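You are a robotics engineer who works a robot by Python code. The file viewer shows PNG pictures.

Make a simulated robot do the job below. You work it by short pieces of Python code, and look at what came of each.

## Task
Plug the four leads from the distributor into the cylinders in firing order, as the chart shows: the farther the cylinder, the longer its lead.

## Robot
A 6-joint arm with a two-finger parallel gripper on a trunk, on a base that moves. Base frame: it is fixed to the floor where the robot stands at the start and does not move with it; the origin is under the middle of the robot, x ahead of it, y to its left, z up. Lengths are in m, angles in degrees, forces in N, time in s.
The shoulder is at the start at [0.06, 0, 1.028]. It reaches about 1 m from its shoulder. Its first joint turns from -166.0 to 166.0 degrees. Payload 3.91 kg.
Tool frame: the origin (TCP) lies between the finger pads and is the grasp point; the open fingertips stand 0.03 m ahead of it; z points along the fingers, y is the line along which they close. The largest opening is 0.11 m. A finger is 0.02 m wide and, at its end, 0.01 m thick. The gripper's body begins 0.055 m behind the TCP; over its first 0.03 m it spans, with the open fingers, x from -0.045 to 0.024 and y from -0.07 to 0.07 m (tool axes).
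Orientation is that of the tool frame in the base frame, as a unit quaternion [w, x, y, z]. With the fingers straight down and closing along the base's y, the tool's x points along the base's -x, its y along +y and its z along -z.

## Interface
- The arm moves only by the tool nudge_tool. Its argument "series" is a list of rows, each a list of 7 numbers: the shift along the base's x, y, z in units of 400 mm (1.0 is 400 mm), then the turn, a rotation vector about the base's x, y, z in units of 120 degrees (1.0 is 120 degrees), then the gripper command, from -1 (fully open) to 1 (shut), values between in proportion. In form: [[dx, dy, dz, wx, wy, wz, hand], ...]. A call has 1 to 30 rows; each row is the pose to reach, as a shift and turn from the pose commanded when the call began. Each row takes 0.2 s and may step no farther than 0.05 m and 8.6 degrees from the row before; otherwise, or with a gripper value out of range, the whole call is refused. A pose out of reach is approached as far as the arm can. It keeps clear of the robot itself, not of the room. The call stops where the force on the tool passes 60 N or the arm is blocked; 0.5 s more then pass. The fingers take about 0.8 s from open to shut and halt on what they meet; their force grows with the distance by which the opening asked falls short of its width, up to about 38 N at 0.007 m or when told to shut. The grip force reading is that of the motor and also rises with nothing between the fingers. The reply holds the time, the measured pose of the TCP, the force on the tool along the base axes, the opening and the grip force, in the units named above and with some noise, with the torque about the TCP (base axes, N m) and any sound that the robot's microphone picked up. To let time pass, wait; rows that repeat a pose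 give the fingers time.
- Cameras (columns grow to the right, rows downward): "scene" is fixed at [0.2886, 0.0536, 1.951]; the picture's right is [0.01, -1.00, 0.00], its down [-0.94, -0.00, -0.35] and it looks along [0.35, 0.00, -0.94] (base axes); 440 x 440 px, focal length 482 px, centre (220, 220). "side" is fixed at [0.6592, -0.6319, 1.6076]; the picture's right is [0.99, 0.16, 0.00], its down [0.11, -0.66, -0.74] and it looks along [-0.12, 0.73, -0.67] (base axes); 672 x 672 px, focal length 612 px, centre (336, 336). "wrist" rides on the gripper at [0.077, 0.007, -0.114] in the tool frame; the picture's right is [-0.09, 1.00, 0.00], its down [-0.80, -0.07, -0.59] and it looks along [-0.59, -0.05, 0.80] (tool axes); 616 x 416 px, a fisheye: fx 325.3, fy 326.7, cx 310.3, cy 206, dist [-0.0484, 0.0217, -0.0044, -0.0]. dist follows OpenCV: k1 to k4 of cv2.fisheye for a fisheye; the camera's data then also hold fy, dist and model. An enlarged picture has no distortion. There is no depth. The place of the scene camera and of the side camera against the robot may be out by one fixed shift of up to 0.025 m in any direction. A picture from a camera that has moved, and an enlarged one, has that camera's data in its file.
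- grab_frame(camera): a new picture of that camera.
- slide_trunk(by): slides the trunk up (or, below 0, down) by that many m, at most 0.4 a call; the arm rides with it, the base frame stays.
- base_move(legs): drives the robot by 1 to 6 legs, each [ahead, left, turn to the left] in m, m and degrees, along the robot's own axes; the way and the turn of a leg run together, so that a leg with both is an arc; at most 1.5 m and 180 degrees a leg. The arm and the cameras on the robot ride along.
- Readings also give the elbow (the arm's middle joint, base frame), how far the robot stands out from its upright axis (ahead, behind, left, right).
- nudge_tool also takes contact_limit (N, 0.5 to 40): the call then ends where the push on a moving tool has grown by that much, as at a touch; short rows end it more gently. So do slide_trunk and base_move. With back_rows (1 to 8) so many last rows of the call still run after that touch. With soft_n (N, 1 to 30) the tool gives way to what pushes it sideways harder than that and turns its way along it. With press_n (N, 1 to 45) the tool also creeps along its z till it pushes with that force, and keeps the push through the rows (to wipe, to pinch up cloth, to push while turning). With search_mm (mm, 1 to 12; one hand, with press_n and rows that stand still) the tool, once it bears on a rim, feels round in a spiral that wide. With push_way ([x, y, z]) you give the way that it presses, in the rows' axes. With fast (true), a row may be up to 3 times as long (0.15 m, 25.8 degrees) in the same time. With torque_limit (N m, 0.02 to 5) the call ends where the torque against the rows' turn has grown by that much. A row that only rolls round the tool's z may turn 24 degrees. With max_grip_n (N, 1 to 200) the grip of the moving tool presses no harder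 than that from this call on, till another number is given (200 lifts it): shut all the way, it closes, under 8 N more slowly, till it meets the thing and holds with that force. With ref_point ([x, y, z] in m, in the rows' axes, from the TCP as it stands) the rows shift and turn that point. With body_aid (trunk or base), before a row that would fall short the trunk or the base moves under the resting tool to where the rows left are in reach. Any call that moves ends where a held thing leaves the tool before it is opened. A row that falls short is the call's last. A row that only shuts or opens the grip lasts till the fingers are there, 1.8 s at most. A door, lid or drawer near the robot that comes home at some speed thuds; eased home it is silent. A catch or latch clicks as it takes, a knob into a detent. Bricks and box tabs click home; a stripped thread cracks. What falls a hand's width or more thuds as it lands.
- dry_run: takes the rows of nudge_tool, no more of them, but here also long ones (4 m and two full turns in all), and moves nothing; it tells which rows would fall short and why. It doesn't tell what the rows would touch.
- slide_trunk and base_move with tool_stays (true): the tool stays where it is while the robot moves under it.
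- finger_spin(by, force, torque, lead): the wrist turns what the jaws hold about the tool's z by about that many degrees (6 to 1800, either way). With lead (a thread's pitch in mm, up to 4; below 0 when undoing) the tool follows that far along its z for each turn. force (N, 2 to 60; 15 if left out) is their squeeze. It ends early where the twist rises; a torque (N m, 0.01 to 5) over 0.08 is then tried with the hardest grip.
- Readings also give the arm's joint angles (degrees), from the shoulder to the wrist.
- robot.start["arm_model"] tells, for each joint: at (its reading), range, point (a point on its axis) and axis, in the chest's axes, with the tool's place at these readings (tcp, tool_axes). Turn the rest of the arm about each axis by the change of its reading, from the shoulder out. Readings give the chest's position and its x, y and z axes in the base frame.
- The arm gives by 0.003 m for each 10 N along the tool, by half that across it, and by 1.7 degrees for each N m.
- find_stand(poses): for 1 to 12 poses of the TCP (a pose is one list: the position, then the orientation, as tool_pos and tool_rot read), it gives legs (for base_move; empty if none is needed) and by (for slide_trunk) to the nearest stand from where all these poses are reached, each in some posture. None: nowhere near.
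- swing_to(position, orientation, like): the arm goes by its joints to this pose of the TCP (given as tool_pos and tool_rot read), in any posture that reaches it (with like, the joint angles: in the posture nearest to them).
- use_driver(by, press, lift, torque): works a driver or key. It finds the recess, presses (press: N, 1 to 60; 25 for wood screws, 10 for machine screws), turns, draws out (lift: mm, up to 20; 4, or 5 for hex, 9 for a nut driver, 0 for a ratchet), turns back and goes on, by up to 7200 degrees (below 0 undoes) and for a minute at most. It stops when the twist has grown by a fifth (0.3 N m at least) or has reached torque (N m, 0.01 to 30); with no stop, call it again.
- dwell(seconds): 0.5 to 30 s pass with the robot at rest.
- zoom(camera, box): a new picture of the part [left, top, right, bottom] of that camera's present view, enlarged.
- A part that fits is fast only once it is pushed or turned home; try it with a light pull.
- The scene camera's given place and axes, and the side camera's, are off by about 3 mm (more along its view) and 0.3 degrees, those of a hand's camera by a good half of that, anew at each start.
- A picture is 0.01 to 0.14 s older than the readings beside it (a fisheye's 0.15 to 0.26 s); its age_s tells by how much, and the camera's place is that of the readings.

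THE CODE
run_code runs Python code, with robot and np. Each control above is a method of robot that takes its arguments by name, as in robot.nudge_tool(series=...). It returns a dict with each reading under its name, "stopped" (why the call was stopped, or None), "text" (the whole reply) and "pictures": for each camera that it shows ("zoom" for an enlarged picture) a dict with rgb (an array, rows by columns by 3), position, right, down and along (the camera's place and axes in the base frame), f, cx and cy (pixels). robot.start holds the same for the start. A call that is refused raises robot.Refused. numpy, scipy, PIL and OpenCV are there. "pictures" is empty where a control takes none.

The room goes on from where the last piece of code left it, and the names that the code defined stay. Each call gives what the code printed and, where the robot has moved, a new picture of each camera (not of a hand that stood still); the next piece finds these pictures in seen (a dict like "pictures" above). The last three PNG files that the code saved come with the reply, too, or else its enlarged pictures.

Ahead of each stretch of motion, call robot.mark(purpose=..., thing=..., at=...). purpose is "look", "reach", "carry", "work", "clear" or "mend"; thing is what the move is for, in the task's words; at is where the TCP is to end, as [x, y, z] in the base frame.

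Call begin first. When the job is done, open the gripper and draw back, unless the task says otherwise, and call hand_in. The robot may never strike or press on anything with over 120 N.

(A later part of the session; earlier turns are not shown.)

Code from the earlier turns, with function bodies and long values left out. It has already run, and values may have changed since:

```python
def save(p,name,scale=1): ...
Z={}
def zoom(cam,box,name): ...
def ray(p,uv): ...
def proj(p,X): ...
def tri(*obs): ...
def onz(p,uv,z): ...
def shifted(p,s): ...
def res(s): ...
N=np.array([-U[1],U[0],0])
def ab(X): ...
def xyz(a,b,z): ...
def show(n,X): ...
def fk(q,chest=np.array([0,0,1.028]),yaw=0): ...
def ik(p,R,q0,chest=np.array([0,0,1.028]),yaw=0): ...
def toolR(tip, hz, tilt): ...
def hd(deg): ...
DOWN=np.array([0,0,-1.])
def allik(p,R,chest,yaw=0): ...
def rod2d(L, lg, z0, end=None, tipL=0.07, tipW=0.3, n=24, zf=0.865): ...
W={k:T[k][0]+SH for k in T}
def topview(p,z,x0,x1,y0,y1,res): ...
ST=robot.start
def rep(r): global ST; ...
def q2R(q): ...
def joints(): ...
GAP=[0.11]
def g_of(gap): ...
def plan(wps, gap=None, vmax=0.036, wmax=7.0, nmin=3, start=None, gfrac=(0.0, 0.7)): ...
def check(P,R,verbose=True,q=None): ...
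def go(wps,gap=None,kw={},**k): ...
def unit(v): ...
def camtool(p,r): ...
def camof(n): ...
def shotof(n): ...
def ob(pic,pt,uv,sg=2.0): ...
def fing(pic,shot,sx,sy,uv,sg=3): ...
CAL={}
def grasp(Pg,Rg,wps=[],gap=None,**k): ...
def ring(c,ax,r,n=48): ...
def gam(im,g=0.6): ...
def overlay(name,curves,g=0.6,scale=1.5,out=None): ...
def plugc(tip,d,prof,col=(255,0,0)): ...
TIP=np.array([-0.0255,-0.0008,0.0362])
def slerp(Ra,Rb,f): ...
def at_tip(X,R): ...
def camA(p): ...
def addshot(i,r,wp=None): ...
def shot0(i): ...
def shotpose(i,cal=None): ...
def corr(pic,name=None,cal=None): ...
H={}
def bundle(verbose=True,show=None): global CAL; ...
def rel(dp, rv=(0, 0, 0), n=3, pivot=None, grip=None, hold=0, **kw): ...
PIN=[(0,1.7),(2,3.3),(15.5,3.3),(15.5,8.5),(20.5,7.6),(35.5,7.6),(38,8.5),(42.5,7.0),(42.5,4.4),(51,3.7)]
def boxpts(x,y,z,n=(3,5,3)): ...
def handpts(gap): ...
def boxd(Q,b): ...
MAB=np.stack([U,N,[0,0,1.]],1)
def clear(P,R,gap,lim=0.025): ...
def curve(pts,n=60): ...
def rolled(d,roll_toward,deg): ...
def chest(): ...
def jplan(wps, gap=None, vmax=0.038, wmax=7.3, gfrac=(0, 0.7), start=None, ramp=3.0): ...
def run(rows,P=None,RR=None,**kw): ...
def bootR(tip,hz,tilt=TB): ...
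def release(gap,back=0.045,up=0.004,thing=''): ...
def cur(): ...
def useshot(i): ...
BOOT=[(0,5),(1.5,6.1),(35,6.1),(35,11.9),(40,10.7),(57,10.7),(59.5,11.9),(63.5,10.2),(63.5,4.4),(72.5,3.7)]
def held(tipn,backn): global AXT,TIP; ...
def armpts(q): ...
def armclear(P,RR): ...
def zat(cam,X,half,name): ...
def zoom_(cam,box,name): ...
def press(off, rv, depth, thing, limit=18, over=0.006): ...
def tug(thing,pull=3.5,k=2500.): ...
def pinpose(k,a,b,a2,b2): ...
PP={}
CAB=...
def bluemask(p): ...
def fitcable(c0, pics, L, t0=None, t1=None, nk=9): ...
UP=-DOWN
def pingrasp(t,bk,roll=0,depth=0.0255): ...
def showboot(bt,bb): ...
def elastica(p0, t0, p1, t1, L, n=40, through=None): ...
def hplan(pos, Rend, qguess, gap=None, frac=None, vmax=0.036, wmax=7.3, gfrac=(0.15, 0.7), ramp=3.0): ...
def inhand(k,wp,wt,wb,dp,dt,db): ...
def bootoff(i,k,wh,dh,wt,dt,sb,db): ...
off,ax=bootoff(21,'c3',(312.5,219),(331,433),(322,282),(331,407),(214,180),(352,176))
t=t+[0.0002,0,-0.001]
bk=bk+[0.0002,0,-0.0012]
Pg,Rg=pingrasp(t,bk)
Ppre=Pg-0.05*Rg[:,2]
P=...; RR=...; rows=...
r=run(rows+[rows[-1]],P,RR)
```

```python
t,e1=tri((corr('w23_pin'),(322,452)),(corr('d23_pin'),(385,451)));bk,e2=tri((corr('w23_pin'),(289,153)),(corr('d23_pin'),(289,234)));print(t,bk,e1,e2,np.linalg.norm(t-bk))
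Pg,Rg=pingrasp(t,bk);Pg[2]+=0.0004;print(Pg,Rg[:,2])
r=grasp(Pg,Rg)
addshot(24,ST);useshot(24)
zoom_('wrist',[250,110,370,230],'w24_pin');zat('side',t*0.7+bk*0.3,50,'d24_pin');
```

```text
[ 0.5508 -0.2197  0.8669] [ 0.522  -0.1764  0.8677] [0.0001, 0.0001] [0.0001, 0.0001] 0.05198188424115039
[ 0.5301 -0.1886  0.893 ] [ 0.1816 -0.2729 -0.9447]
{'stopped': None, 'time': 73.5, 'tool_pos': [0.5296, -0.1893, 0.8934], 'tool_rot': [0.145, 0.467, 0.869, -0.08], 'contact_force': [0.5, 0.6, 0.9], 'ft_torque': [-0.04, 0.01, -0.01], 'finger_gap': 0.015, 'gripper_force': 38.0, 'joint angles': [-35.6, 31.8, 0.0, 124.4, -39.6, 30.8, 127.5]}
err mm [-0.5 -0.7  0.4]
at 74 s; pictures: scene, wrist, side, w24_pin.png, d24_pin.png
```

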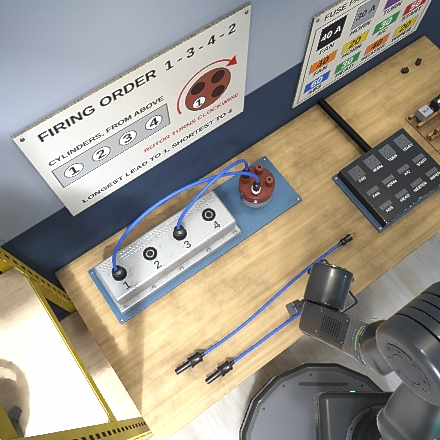

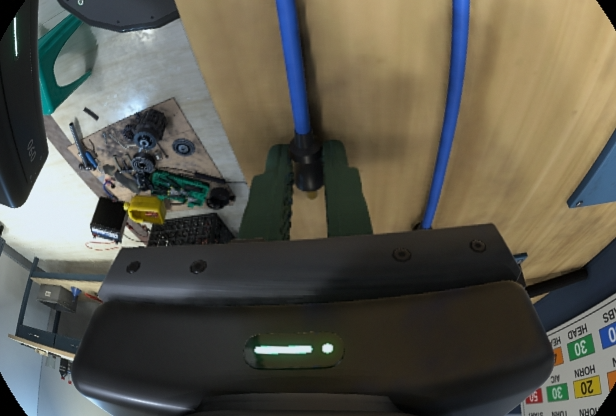

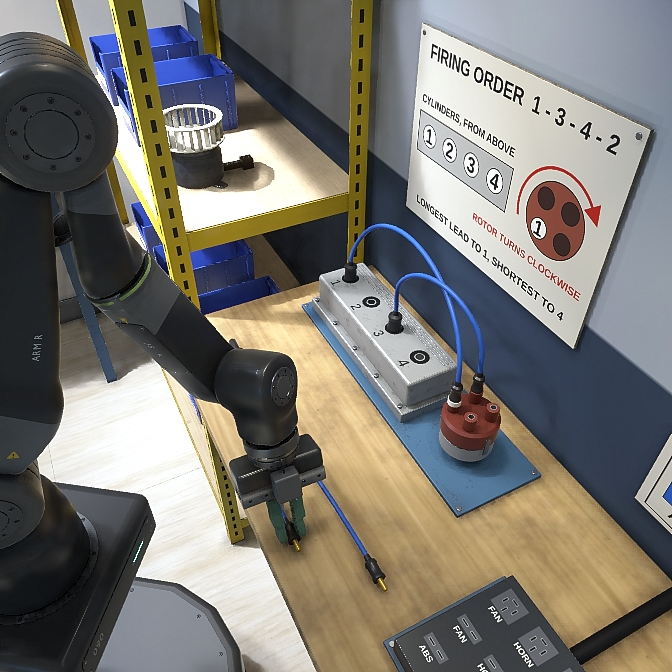

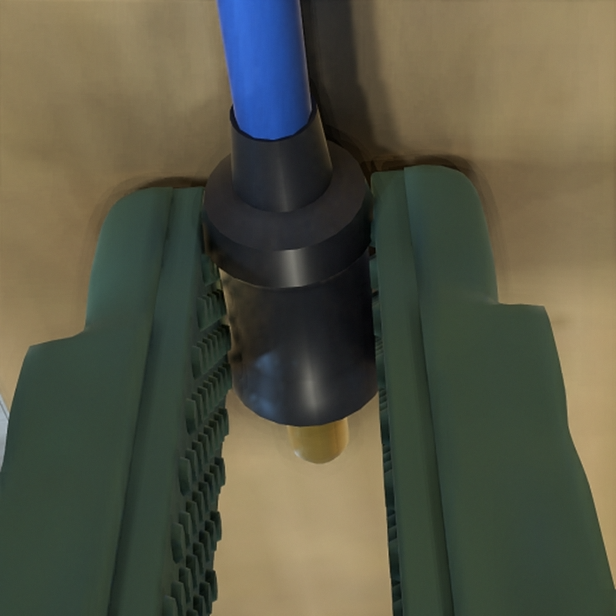

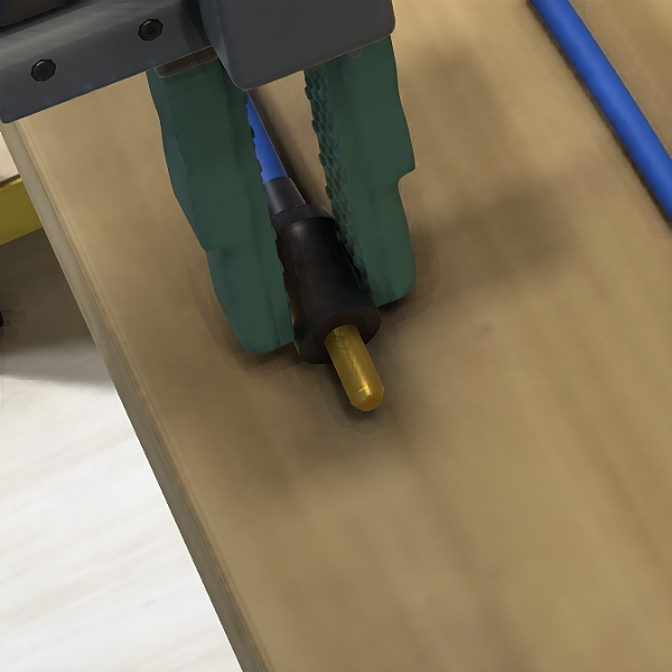

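```python
H['tipD']=H['tipC'].copy();H['backD']=H['backC'].copy()
ob('w24_pin',('held',24,'tipD'),(319,444),3);ob('d24_pin',('held',24,'tipD'),(369,404),2.5)
ob('w24_pin',('held',24,'backD'),(274,109),3);ob('d24_pin',('held',24,'backD'),(275,187),2.5)
fing('d24_pin',24,-1,-1,(294,342),3);fing('d24_pin',24,-1,1,(377,306),3)
bundle(verbose=False);print(H['tipD'],H['backD'],CAL[('n',24)])
tl=held('tipD','backD');print(tl)
Ri=toolR(DOWN,hd(116),tl)
p,R=cur();tip0=p+R@TIP;GAP[0]=0
wps=[at_tip(tip0+xyz(0.004,0.008,0.035),slerp(R,Ri,0.12)),at_tip(xyz(0.53,0.43,0.925),slerp(R,Ri,0.38)),at_tip(xyz(0.535,0.53,0.958),slerp(R,Ri,0.68)),at_tip(xyz(0.512,0.603,0.987),slerp(R,Ri,0.95)),at_tip(W['t4']+[0,0,0.008],Ri)]
rows,P,RR=plan(wps,wmax=5,vmax=0.025);check(P,RR);clear(P,RR,0.015,lim=0.05);armclear(P,RR)
print(np.array([ab(a+b@TIP) for a,b in zip(P,RR)]))
pp,_=at_tip(W['t4']-[0,0,0.015],Ri);clear([pp],[Ri],0.026,lim=0.05)
```

```text
[-0.0269 -0.      0.0365] [0.022  0.0001 0.0189] [ 0.0006  0.0004  0.0001  0.     -0.0001  0.    ]
19.772395718952822
[[-35, 30, 123, -34, 32, 122, 0], [-31, 25, 117, -15, 39, 100, 0], [-24, 26, 107, 1, 47, 81, 0], [-18, 31, 93, 12, 57, 70, 0], [-14, 36, 82, 21, 68, 64, 0], [-11, 42, 71, 29, 78, 62, 0], [-8, 47, 62, 37, 87, 62, 0], [-6, 52, 53, 45, 95, 64, 0], [-5, 57, 45, 55, 101, 68, 0], [-6, 61, 41, 63, 104, 71, 0], [-7, 62, 40, 66, 103, 72, 0]] [-7, 62, 40, 66, 103, 72, 0] max step [ 3.  3.  7. 11.  5. 12.]
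clear: {'tip-table': (10, 0), 'tip-dist': (37, 13), 'tip-towers': (26, 20), 'tip-A': (33, 20), 'tip-plug1': (31, 20), 'tip-plug3': (27, 20), 'tip-C': (28, 20), 'finger-table': (30, 0), 'finger-towers': (33, 20), 'finger-A': (47, 20), 'finger-plug1': (46, 20), 'finger-plug3': (48, 20), 'finger-C': (49, 20), 'body-wall': (50, 20)} rows 21
arm: {'wall': 67}
[[0.5011 0.3171 0.8743]
 [0.5022 0.3186 0.8867]
 [0.5043 0.3241 0.901 ]
 [0.5074 0.3348 0.9082]
 [0.513  0.3553 0.9131]
 [0.5197 0.3812 0.917 ]
 [0.5259 0.4079 0.9207]
 [0.5301 0.4308 0.9252]
 [0.5328 0.4504 0.9307]
 [0.5349 0.4696 0.9367]
 [0.5363 0.4881 0.9429]
 [0.5367 0.5059 0.9492]
 [0.5359 0.5227 0.9553]
 [0.5339 0.5387 0.9614]
 [0.5324 0.5547 0.9683]
 [0.53   0.5703 0.9754]
 [0.5253 0.585  0.9816]
 [0.5168 0.5983 0.986 ]
 [0.5026 0.6113 0.9858]
 [0.4882 0.6227 0.9817]
 [0.4804 0.6282 0.9793]]
clear: {'tip-dist': (23, 0), 'tip-towers': (3, 0), 'tip-A': (32, 0), 'tip-plug1': (24, 0), 'tip-plug3': (23, 0), 'tip-C': (31, 0), 'finger-dist': (30, 0), 'finger-towers': (11, 0), 'finger-A': (44, 0), 'finger-plug1': (39, 0), 'finger-plug3': (43, 0), 'finger-C': (48, 0), 'body-wall': (50, 0)} rows 1
at 74 s; pictures: none, as the robot has not moved
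```

```python
robot.mark(purpose='carry',thing='the shortest lead into the third tower clockwise (cylinder 4)',at=pp.tolist())
r=run(rows+[rows[-1]],P,RR)
addshot(25,ST);useshot(25)
zoom_('wrist',[235,110,385,260],'w25_pin');zoom_('scene',[215,135,295,215],'s25_pin');
```

```text
{'stopped': None, 'time': 78.4, 'tool_pos': [0.8029, -0.0447, 1.0154], 'tool_rot': [-0.486, 0.434, 0.694, 0.305], 'contact_force': [0.7, 0.0, -0.8], 'ft_torque': [-0.01, 0.01, 0.01], 'finger_gap': 0.015, 'gripper_force': 37.8, 'joint angles': [-7.3, 62.1, 0.0, 40.5, 66.0, 102.3, 71.2]}
err mm [ 1.3 -0.2 -1.5] deg [-0.11 -0.15 -0.1 ]
at 79 s; pictures: scene, wrist, side, w25_pin.png, s25_pin.png
```

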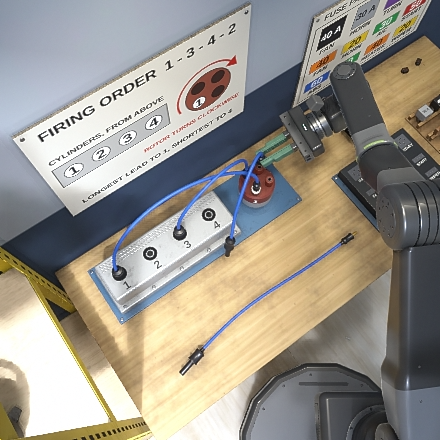

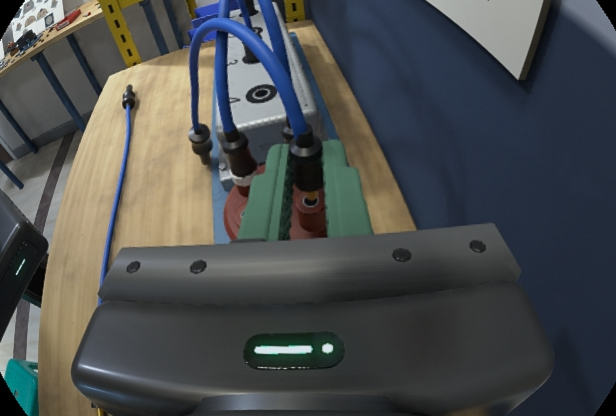

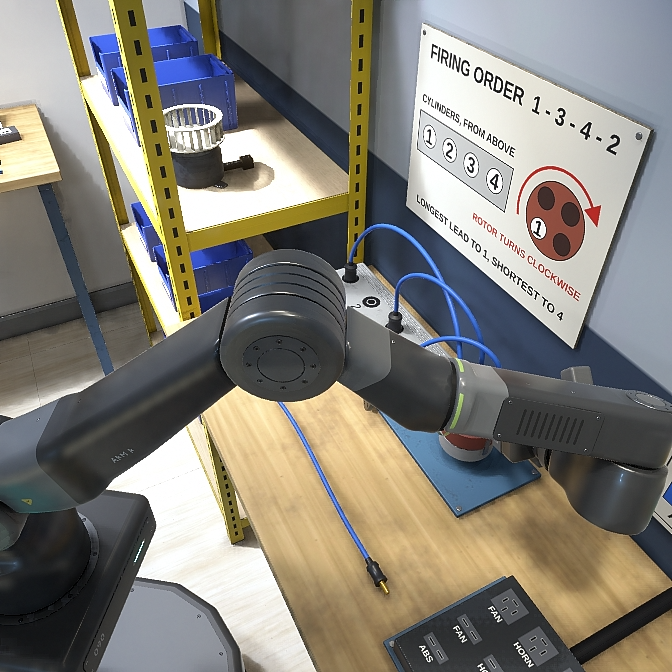

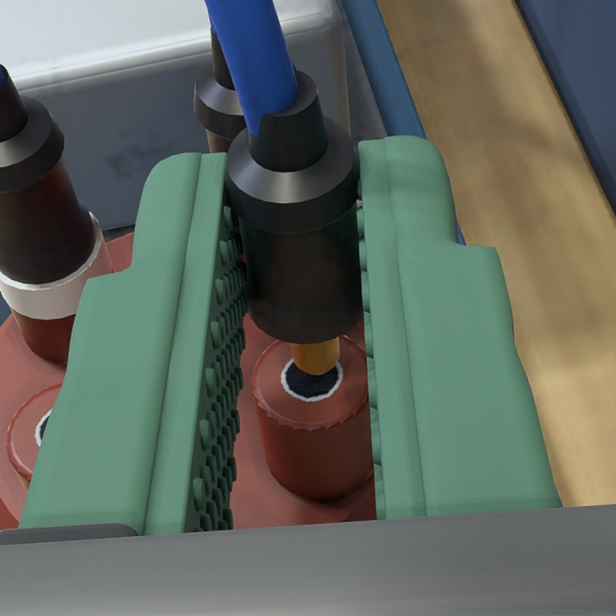

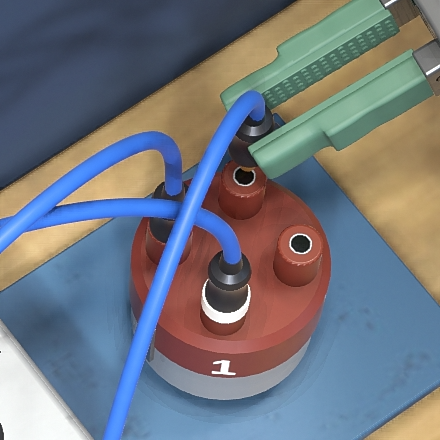

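```python
ob('w25_pin','t4',(312,378),1)
ob('w25_pin',('held',25,'tipD'),(317,360),2.5);ob('w25_pin',('held',25,'backD'),(283,90),3)
ob('s25_pin',('held',25,'backD'),(257,114),2.5);ob('s25_pin','t4',(244,176),1)
fing('s25_pin',25,1,-1,(250,146),2.5)
bundle(verbose=False);print(CAL[('n',25)],H['tipD'],H['backD'])
p,R=cur();tipw=p+R@H['tipD'];off=W['t4']-tipw;ax=unit(R@(H['tipD']-H['backD']));print(off,ax,proj(corr('s25_pin'),tipw))
assert np.hypot(*off[:2])<0.003 and off[2]<-0.002
held('tipD','backD')
r=press(off,np.cross(ax,DOWN)*0.5,0.0155,'press the shortest lead home in its tower',over=0.0062)
if 'snap' in r['text']:
    r=tug('light pull on the shortest lead in its tower',pull=2.5)
addshot(26,ST);useshot(26)
zoom_('wrist',[265,125,365,225],'w26_pin');zoom_('scene',[190,200,270,280],'s26_boot');zoom_('wrist',[150,80,250,180],'w26_boot');
```

```text
[ 0.0003  0.0002 -0.0003  0.0002 -0.0003 -0.    ] [-0.0271 -0.0001  0.0364] [0.0218 0.     0.0192]
[-0.0015  0.0005 -0.0065] [ 0.0043 -0.0088 -1.    ] [[246.5632 165.5217]]
{'stopped': None, 'time': 80.5, 'tool_pos': [0.8029, -0.0444, 0.994], 'tool_rot': [-0.491, 0.431, 0.691, 0.31], 'contact_force': [-0.1, 0.8, 16.7], 'ft_torque': [0.39, 0.19, -0.02], 'finger_gap': 0.015, 'gripper_force': 38.0, 'joint angles': [-7.3, 64.1, 0.0, 40.9, 66.4, 101.7, 68.9]}
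heard: snap
went [ 0.0001  0.0005 -0.0219] wanted [-0.0014  0.0003 -0.0222]
{'stopped': None, 'time': 81.4, 'tool_pos': [0.803, -0.044, 0.9944], 'tool_rot': [-0.489, 0.433, 0.693, 0.304], 'contact_force': [-1.4, -1.0, -3.3], 'ft_torque': [-0.04, -0.04, 0.0], 'finger_gap': 0.015, 'gripper_force': 38.0, 'joint angles': [-7.4, 63.8, 0.0, 41.1, 65.7, 101.7, 69.4]}
mean force: [-0.89, -0.63, -3.23]
at 81 s; pictures: scene, wrist, side, w26_pin.png, s26_boot.png, w26_boot.png
```

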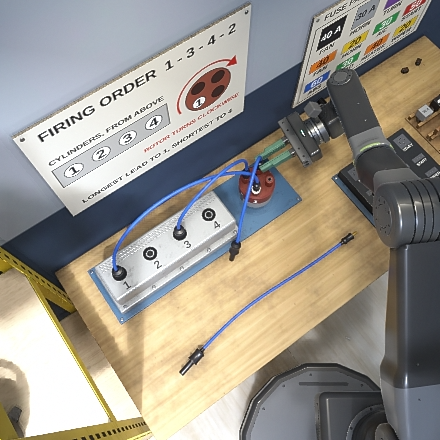

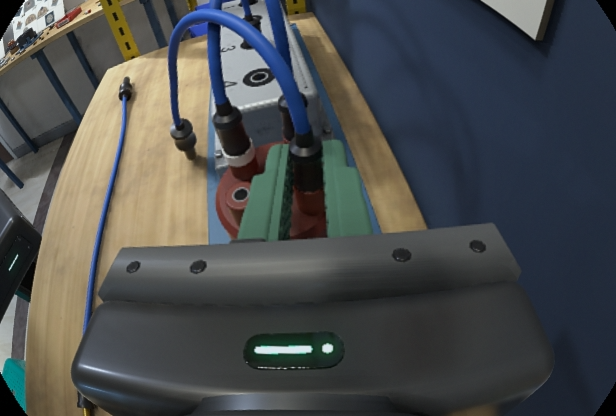

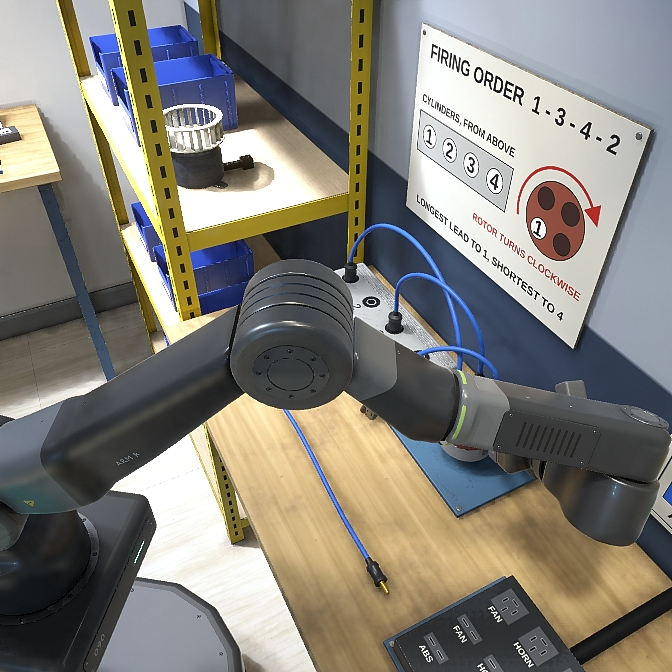

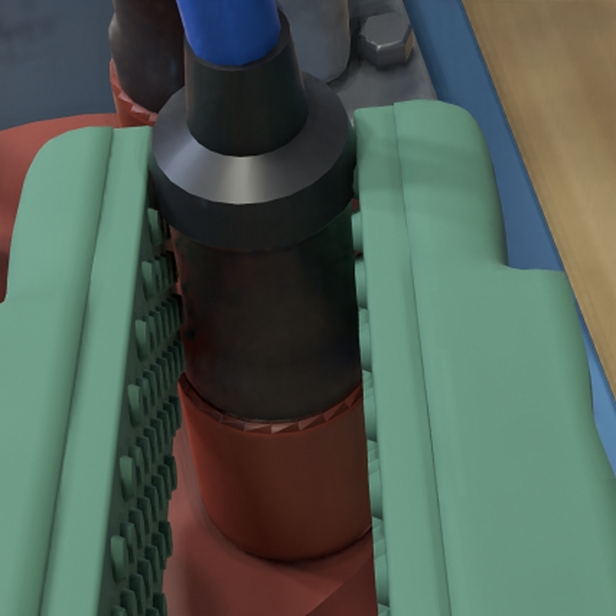

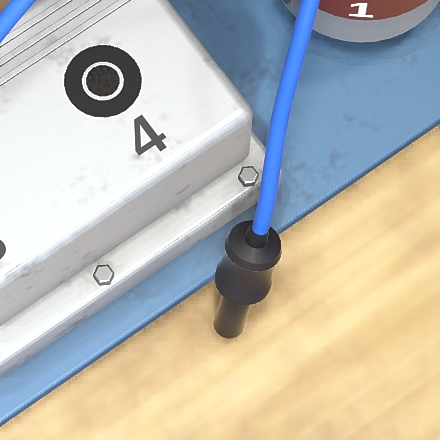

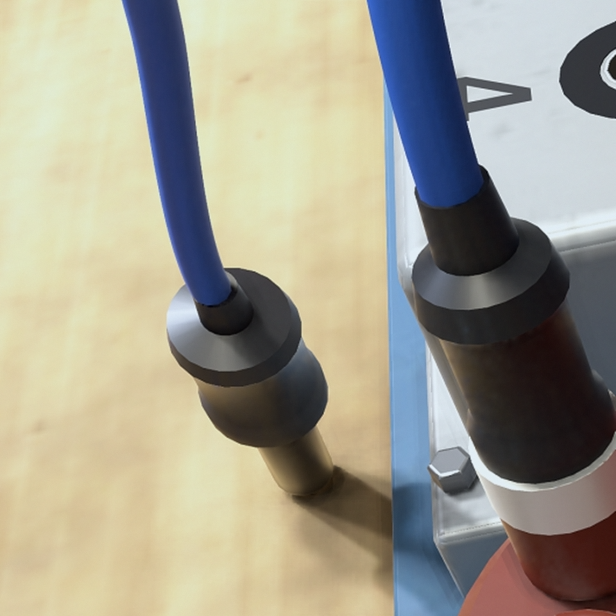

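```python
bt,e1=tri((corr('s26_boot'),(228,324)),(corr('w26_boot'),(307,474)));bb,e2=tri((corr('s26_boot'),(262,227)),(corr('w26_boot'),(213,287)));d=showboot(bt,bb);print(e1,e2)
r=release(0.026,back=0.045,up=0.004,thing='the shortest lead, seated in its tower')
addshot(27,ST);useshot(27)
CAB['D']=elastica(W['t4']+[0,0,0.036],UP,bb,d,0.261,n=20)
CAB['plug4']=np.array([W['t4']+[0,0,z]+0.005*hd(a) for z in np.linspace(0,0.03,7) for a in range(0,360,45)])
Z['w27_all']=robot.grab_frame(camera='wrist')['pictures']['wrist']
overlay('w27_all',[(CAB['D'],(255,0,0))]+plugc(bt,d,BOOT),g=1)
G=bt-d*0.049
for h in (-12,-4,4):
    Rg=bootR(d,hd(h)+0.4*DOWN);Pg=G-0.0228*Rg[:,2]
    print(h,Rg[:,2],np.round(ik(Pg,Rg,np.array([-45,40,100,-100,30,150.]),chest())[0]));clear([Pg],[Rg],0.04,lim=0.03)
```

```text
tip xyz [0.605  0.0399 0.8625] ab [0.3217 0.5139 0.8625]
back xyz [0.6268 0.028  0.9305] ab [0.3441 0.5246 0.9305]
len 0.07239261834294404 pitch -69.94063240738592 heading 151.3374945590828
[0.0, 0.0] [0.0005, 0.0005]
{'stopped': None, 'time': 83.8, 'tool_pos': [0.82, -0.083, 1.0155], 'tool_rot': [-0.488, 0.435, 0.693, 0.304], 'contact_force': [0.0, -0.4, 0.0], 'ft_torque': [0.0, 0.0, -0.01], 'finger_gap': 0.026, 'gripper_force': 0.0, 'joint angles': [-4.2, 64.3, 0.0, 36.3, 65.6, 106.3, 72.1]}
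-12 [ 0.6482 -0.0913 -0.756 ] [-52.  40. 111. -82.  35. 141.]
clear: {'tip-flange': (10, 0), 'tip-head': (10, 0), 'tip-D': (19, 0), 'finger-flange': (27, 0), 'finger-head': (16, 0), 'finger-D': (19, 0)} rows 1
-4 [ 0.6686  0.0176 -0.7434] [-48.  39. 114. -99.  29. 150.]
clear: {'tip-flange': (12, 0), 'tip-head': (12, 0), 'tip-D': (19, 0), 'finger-head': (19, 0), 'finger-D': (19, 0)} rows 1
4 [ 0.6754  0.127  -0.7264] [ -42.   38.  117. -122.   25.  163.]
clear: {'tip-flange': (15, 0), 'tip-head': (14, 0), 'tip-D': (19, 0), 'finger-head': (23, 0), 'finger-D': (19, 0)} rows 1
at 84 s; pictures: scene, wrist, side, w27_all_o.png
```

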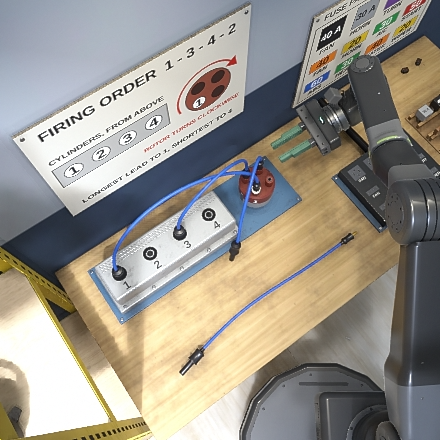

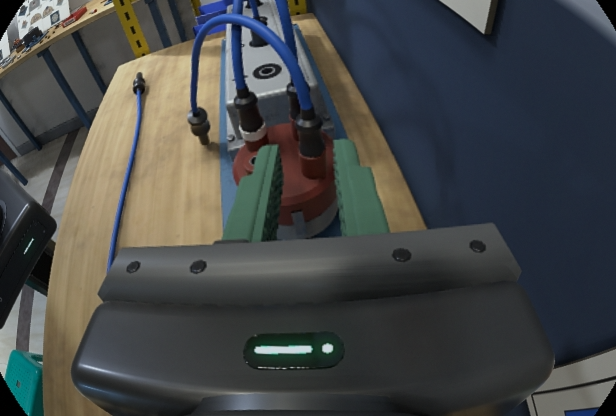

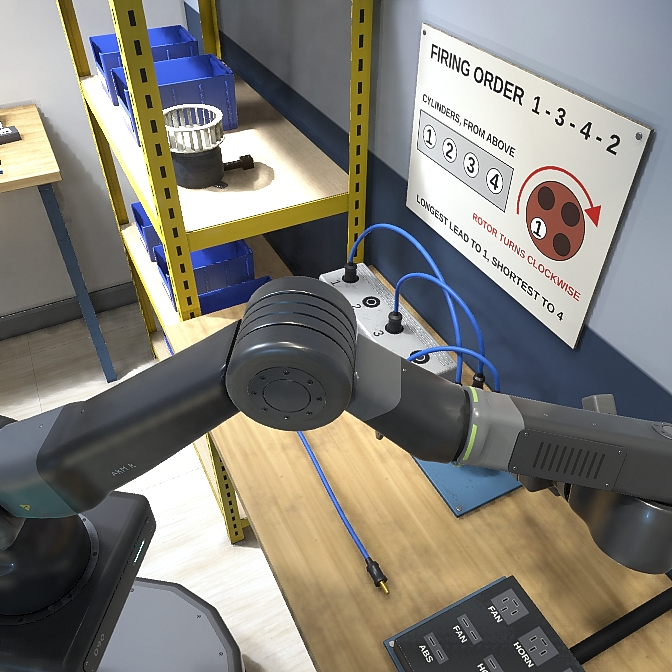

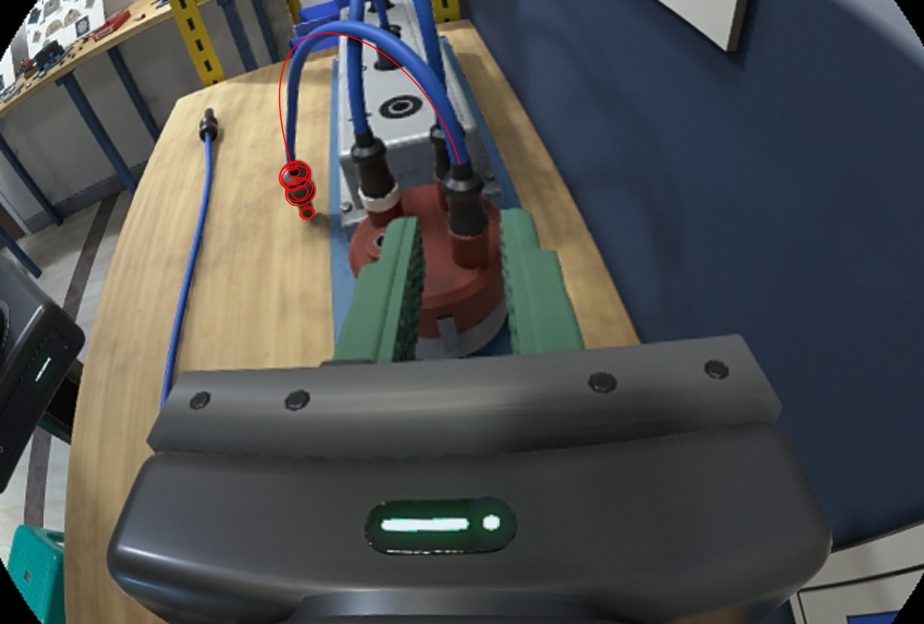

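```python
Rg=bootR(d,hd(-3)+0.4*DOWN);Pg=G-0.0228*Rg[:,2];Ppre=Pg-0.055*Rg[:,2];show('pre',Ppre)
rows,P,RR=hplan([xyz(0.535,0.525,1.015),xyz(0.46,0.44,1.0),xyz(0.36,0.437,0.985),Ppre],Rg,[-54,33,116,-85,33,142],0.04,frac=[0.17,0.58,0.93,1])
check(P,RR);clear(P,RR,0.04,lim=0.045);armclear(P,RR);print(np.round(P@MAB,3)[::2])
```

```text
pre xyz [0.5676 0.0294 0.9662] ab [0.3083 0.4774 0.9662]
[[-4, 63, 39, 63, 106, 73, 0], [-5, 57, 46, 54, 104, 76, 0], [-7, 52, 53, 42, 100, 82, 0], [-12, 47, 59, 29, 96, 88, 0], [-17, 43, 65, 17, 91, 94, 0], [-23, 40, 73, 4, 84, 100, 0], [-30, 36, 82, -8, 77, 107, 0], [-38, 33, 91, -21, 69, 115, 0], [-44, 31, 101, -34, 61, 123, 0], [-49, 29, 110, -49, 53, 131, 0], [-52, 27, 118, -64, 45, 137, 0], [-52, 27, 122, -80, 37, 142, 0], [-53, 30, 119, -89, 31, 143, 0]] [-54, 31, 118, -89, 31, 143, 0] max step [4. 3. 5. 8. 4. 4.]
clear: {'tip-head': (44, 25), 'tip-dist': (38, 4), 'tip-towers': (35, 0), 'tip-D': (35, 0), 'tip-plug4': (32, 0), 'body-D': (42, 15), 'cam-A': (43, 11)} rows 26
arm: {'A': 79}
[[0.546 0.606 1.016]
 [0.544 0.568 1.016]
 [0.538 0.534 1.016]
 [0.527 0.506 1.013]
 [0.515 0.486 1.01 ]
 [0.5   0.468 1.007]
 [0.483 0.453 1.004]
 [0.462 0.441 1.   ]
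 [0.438 0.432 0.997]
 [0.416 0.428 0.994]
 [0.391 0.429 0.991]
 [0.358 0.438 0.985]
 [0.316 0.469 0.97 ]]
at 84 s; pictures: none, as the robot has not moved
```

```python
robot.mark(purpose='reach',thing='the shortest lead, boot end',at=Pg.tolist())
r=run(rows+[rows[-1]],P,RR)
addshot(28,ST);useshot(28)
zat('wrist',0.5*(bt+bb),70,'w28_boot');zat('side',0.5*(bt+bb),50,'d28_boot')
overlay('w28_boot',plugc(bt,d,BOOT),g=0.8);overlay('d28_boot',plugc(bt,d,BOOT),g=0.8);
```

```text
{'stopped': None, 'time': 90.2, 'tool_pos': [0.5678, 0.0307, 0.9638], 'tool_rot': [0.356, 0.073, 0.931, 0.047], 'contact_force': [0.1, 0.7, 0.2], 'ft_torque': [-0.01, 0.01, 0.04], 'finger_gap': 0.0402, 'gripper_force': 0.1, 'joint angles': [-52.8, 31.6, 0.0, 118.1, -89.8, 30.7, 143.1]}
err mm [ 0.2  1.3 -2.4] deg [0.08 0.08 0.28]
at 90 s; pictures: scene, wrist, side, d28_boot.png, w28_boot_o.png, d28_boot_o.png
```

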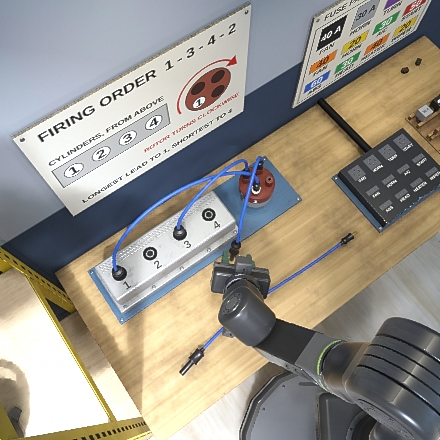

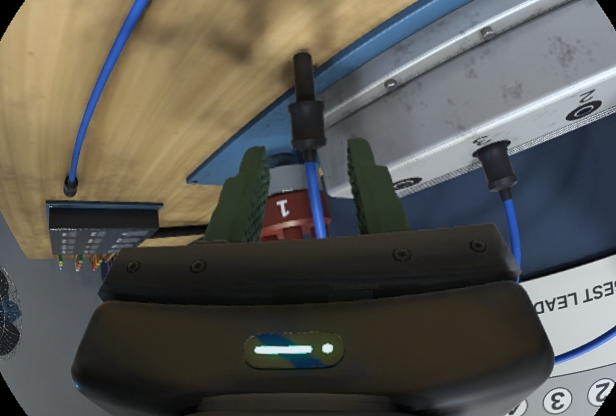

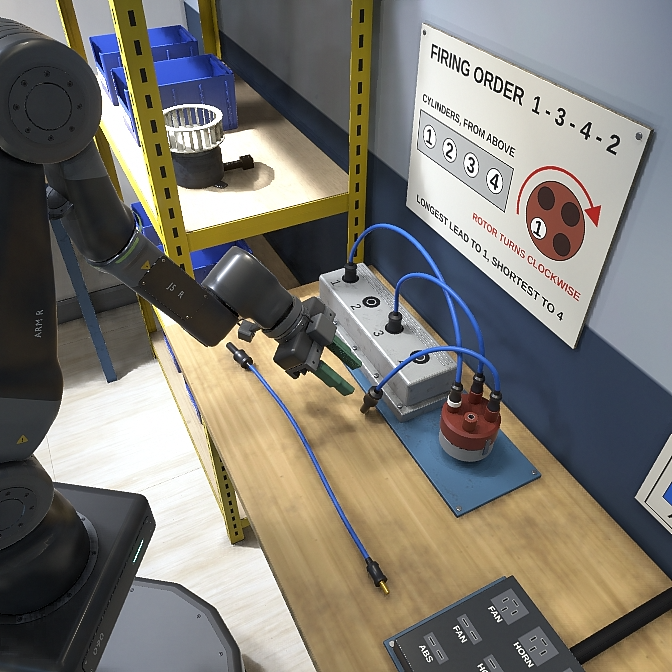

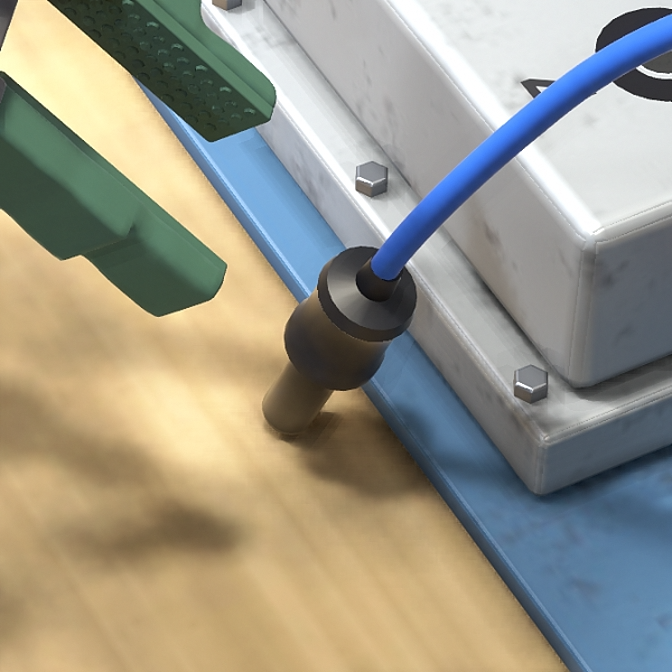

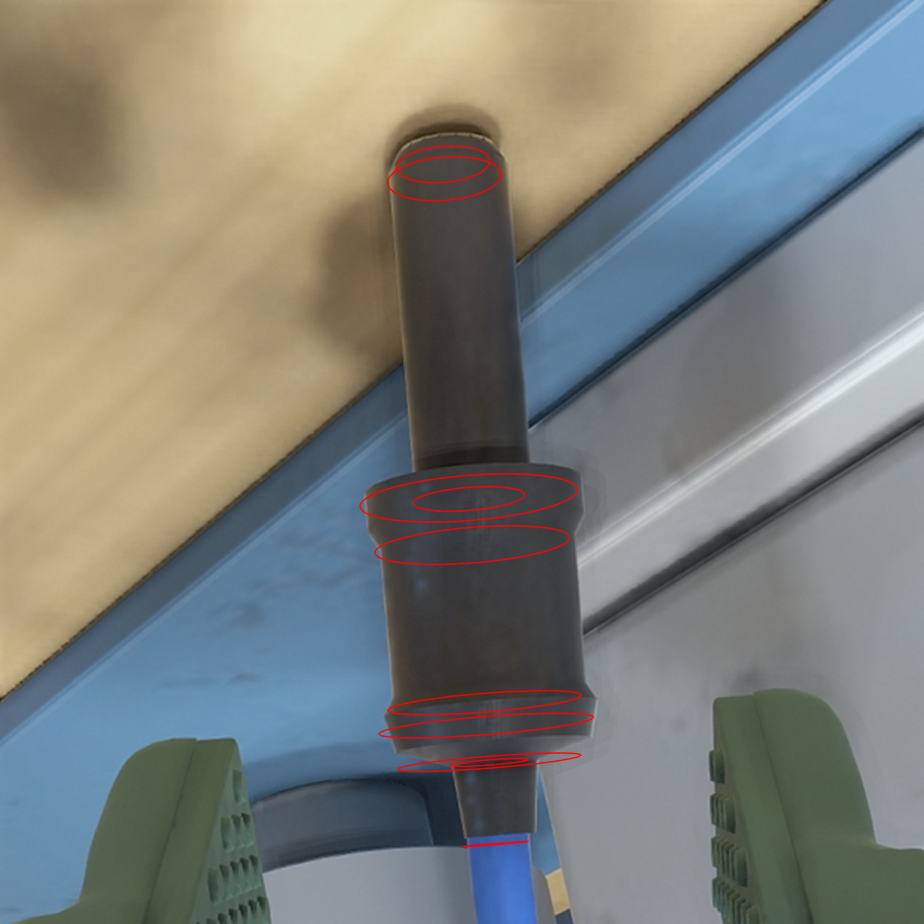

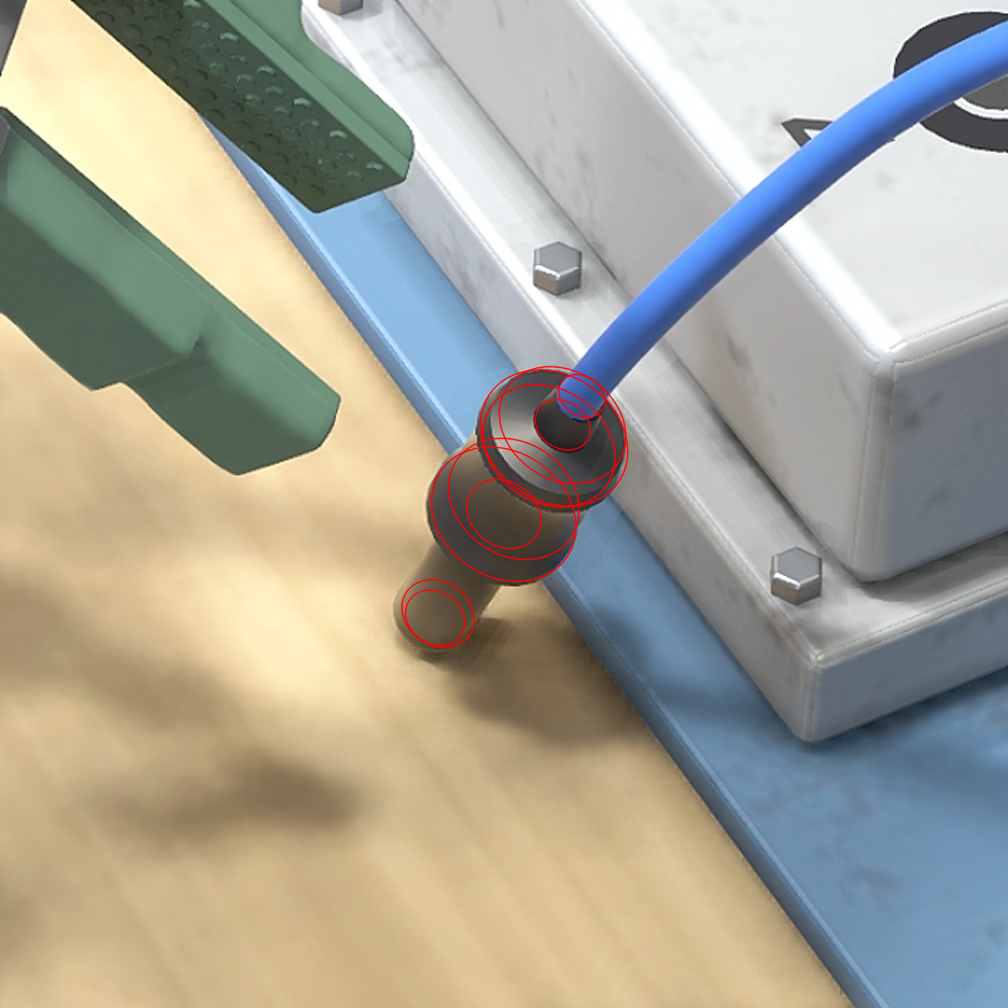

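```python
bt,e1=tri((corr('w28_boot'),(299,101)),(corr('d28_boot'),(287,415)));bb,e2=tri((corr('w28_boot'),(333,557)),(corr('d28_boot'),(388,264)));d=showboot(bt,bb);print(e1,e2)
G=bt-d*0.0488
Rg=bootR(d,cur()[1][:,2]);Pg=G-0.0232*Rg[:,2];clear([Pg],[Rg],0.04,lim=0.02)
r=grasp(Pg,Rg)
addshot(29,ST);useshot(29)
zoom_('wrist',[230,55,380,225],'w29_boot');zat('side',0.5*(bt+bb),50,'d29_boot');
```

```text
tip xyz [0.6044 0.0405 0.8611] ab [0.3209 0.5138 0.8611]
back xyz [0.6268 0.0287 0.9298] ab [0.3436 0.525  0.9298]
len 0.0731442728349871 pitch -69.79128084200985 heading 152.10326955441528
[0.0004, 0.0004] [0.0, 0.0]
clear: {'tip-flange': (12, 0), 'tip-head': (12, 0), 'tip-D': (19, 0), 'finger-D': (19, 0)} rows 1
{'stopped': None, 'time': 92.4, 'tool_pos': [0.6045, 0.03, 0.9261], 'tool_rot': [0.355, 0.072, 0.931, 0.042], 'contact_force': [0.3, -0.8, 0.5], 'ft_torque': [-0.03, 0.01, -0.02], 'finger_gap': 0.0218, 'gripper_force': 37.9, 'joint angles': [-47.1, 38.7, 0.0, 114.9, -101.4, 28.6, 150.5]}
err mm [ 0.6 -1.8  1.9]
at 92 s; pictures: scene, wrist, side, w29_boot.png, d29_boot.png
```

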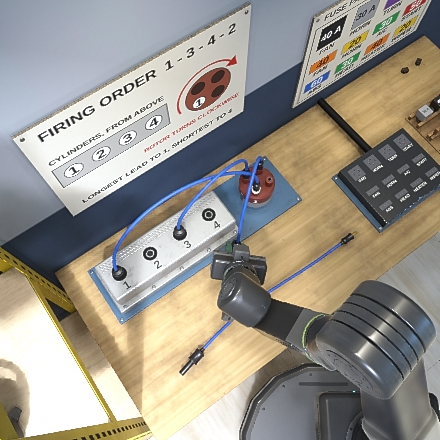

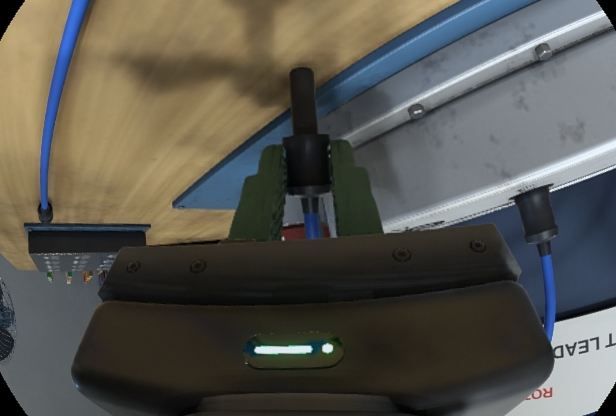

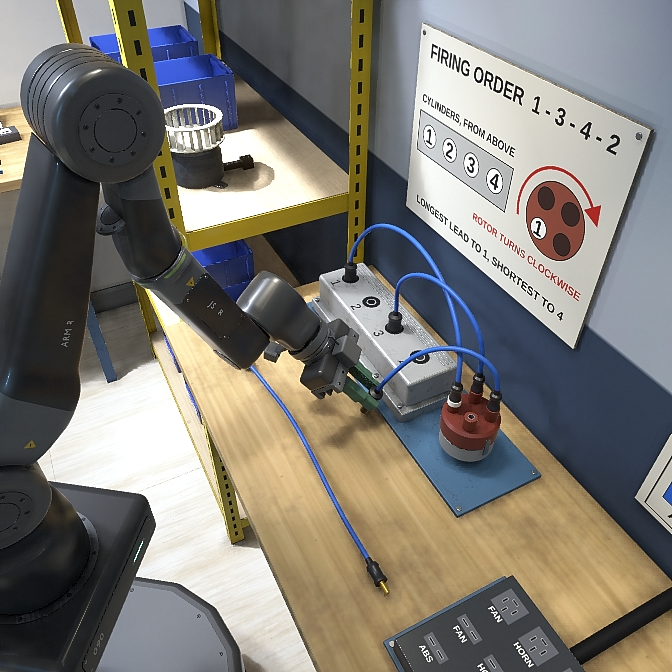

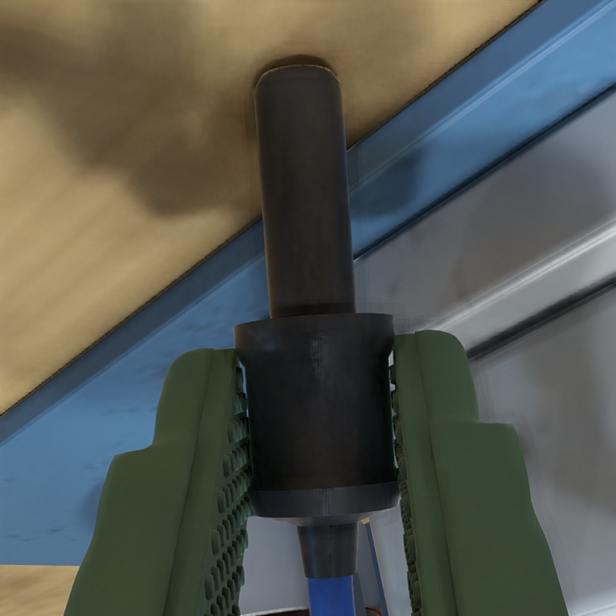

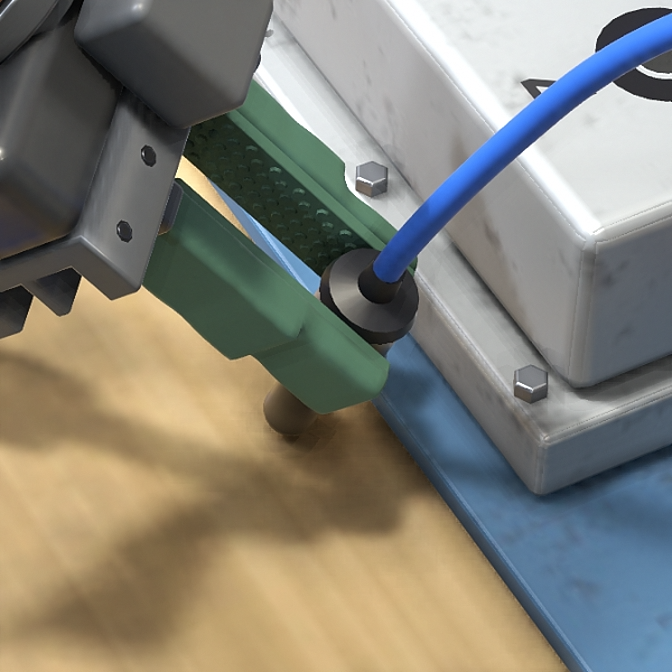

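```python
tl=inhand('Db','w29_boot',(297,77),(331,577),'d29_boot',(288,416),(390,267))
Z['s29_all']=seen['scene'];Z['d29_all']=seen['side']
overlay('d29_all',[(CAB['A'],(255,0,0)),(CAB['C'],(255,0,0))],g=1)
# lead 3 is pushed a little forward by lead 1: allow for it
CAB['C2']=CAB['C']-0.012*N*np.sin(np.linspace(0,np.pi,60))[:,None]
DD=CAB.pop('D')
p,R=cur();tip0=p+R@TIP;GAP[0]=0
for h in (12,17):
    Ri=bootR(DOWN,hd(h),tl)
    wps=[at_tip(tip0+xyz(0.0,0.0,0.045),slerp(R,Ri,0.3)),at_tip(xyz(0.324,0.538,0.957),slerp(R,Ri,0.8)),at_tip(W['c4']+xyz(0.0,-0.018,0.016),Ri),at_tip(W['c4']+[0,0,0.008],Ri)]
    rows,P,RR=plan(wps,wmax=5,vmax=0.022);check(P,RR);clear(P,RR,0.022,lim=0.04);armclear(P,RR)
    pp,_=at_tip(W['c4']-[0,0,0.035],Ri);clear([pp],[Ri],0.034,lim=0.04);print(ik(pp,Ri,np.array([-43,43,105,-130,35,155.]),chest()))
print(np.array([ab(a+b@TIP) for a,b in zip(P,RR)]))
```

```text
[0.0427 0.0005 0.0482] [-0.0208 -0.0001  0.0121] 0.07306587219967924 29.612646891803166 [0.0001, 0.0001] [0.0001, 0.0001]
[[-48, 38, 115, -102, 29, 150, 0], [-48, 36, 116, -102, 30, 149, 0], [-48, 33, 117, -104, 31, 147, 0], [-48, 31, 117, -107, 33, 146, 0], [-48, 30, 117, -111, 34, 144, 0], [-47, 30, 116, -117, 34, 145, 0], [-46, 32, 113, -119, 34, 145, 0], [-45, 34, 110, -122, 34, 145, 0], [-45, 36, 108, -122, 34, 145, 0], [-45, 37, 107, -122, 34, 145, 0]] [-45, 37, 107, -122, 34, 145, 0] max step [1. 2. 3. 6. 1. 2.]
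clear: {'tip-flange': (23, 0), 'tip-head': (20, 0), 'finger-head': (28, 0), 'finger-C': (32, 9), 'finger-C2': (28, 9), 'body-C': (33, 9), 'body-C2': (25, 9)} rows 10
arm: {}
clear: {'tip-head': (2, 0), 'tip-boot3': (34, 0), 'finger-head': (12, 0), 'finger-C': (35, 0), 'finger-boot3': (27, 0), 'finger-C2': (34, 0), 'body-head': (32, 0), 'body-C': (26, 0), 'body-boot3': (34, 0), 'body-C2': (23, 0)} rows 1
(array([ -43.717 ,   42.1361,  107.0604, -129.8846,   36.5808,  153.0963]), np.float64(2.5785932037915055e-16))
[[-47, 38, 115, -102, 29, 150, 0], [-48, 36, 116, -104, 30, 149, 0], [-47, 33, 117, -107, 30, 149, 0], [-47, 31, 118, -111, 31, 148, 0], [-46, 30, 118, -115, 31, 147, 0], [-45, 29, 117, -121, 31, 148, 0], [-44, 30, 116, -127, 31, 150, 0], [-43, 31, 113, -130, 30, 150, 0], [-41, 33, 110, -133, 30, 150, 0], [-41, 35, 108, -133, 30, 150, 0], [-41, 36, 107, -134, 30, 150, 0]] [-41, 36, 107, -134, 30, 150, 0] max step [1. 2. 3. 6. 1. 2.]
clear: {'tip-flange': (23, 0), 'tip-head': (20, 0), 'finger-head': (28, 0), 'finger-C': (35, 10), 'finger-C2': (31, 10), 'body-C': (38, 10), 'body-C2': (28, 10)} rows 11
arm: {}
clear: {'tip-head': (2, 0), 'tip-boot3': (36, 0), 'finger-head': (12, 0), 'finger-C': (37, 0), 'finger-boot3': (29, 0), 'finger-C2': (37, 0), 'body-head': (33, 0), 'body-C': (32, 0), 'body-boot3': (39, 0), 'body-C2': (28, 0)} rows 1
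(array([ -40.5031,   41.3375,  107.5066, -140.8771,   33.3576,  157.9107]), np.float64(5.360592621455114e-16))
[[0.3223 0.5121 0.869 ]
 [0.322  0.5114 0.883 ]
 [0.3223 0.5123 0.9023]
 [0.3233 0.5159 0.9209]
 [0.3239 0.5229 0.9401]
 [0.324  0.5324 0.954 ]
 [0.3238 0.5448 0.9578]
 [0.3245 0.5671 0.9592]
 [0.3255 0.5908 0.96  ]
 [0.3255 0.6032 0.9557]
 [0.3255 0.6092 0.952 ]]
at 92 s; pictures: d29_all_o.png
```

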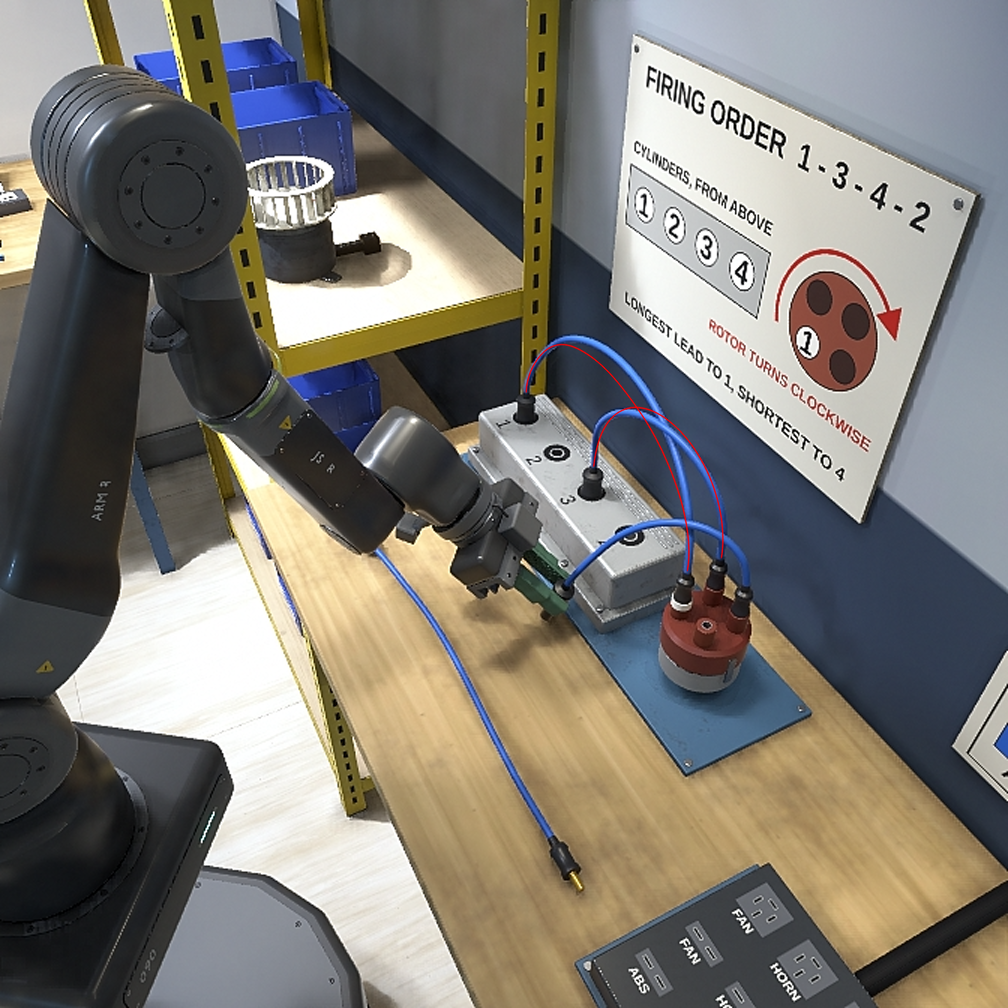

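```python
robot.mark(purpose='carry',thing='the shortest lead, boot into cylinder 4',at=pp.tolist())
r=run(rows+[rows[-1]],P,RR)
addshot(30,ST);useshot(30)
zat('wrist',W['c4']+[0,0,0.015],60,'w30_boot');zat('side',W['c4']+[0,0,0.03],50,'d30_boot');zat('scene',W['c4']+[0,0,0.03],40,'s30_boot');
```

```text
{'stopped': None, 'time': 95.2, 'tool_pos': [0.6665, 0.088, 1.0133], 'tool_rot': [0.497, -0.127, 0.855, 0.077], 'contact_force': [-0.6, -0.6, -0.8], 'ft_torque': [0.04, 0.05, -0.01], 'finger_gap': 0.0218, 'gripper_force': 38.0, 'joint angles': [-40.9, 36.1, 0.0, 107.1, -134.5, 29.2, 150.9]}
err mm [2.  1.5 0.3] deg [0.3  0.09 0.08]
at 95 s; pictures: scene, wrist, side, w30_boot.png, d30_boot.png, s30_boot.png
```

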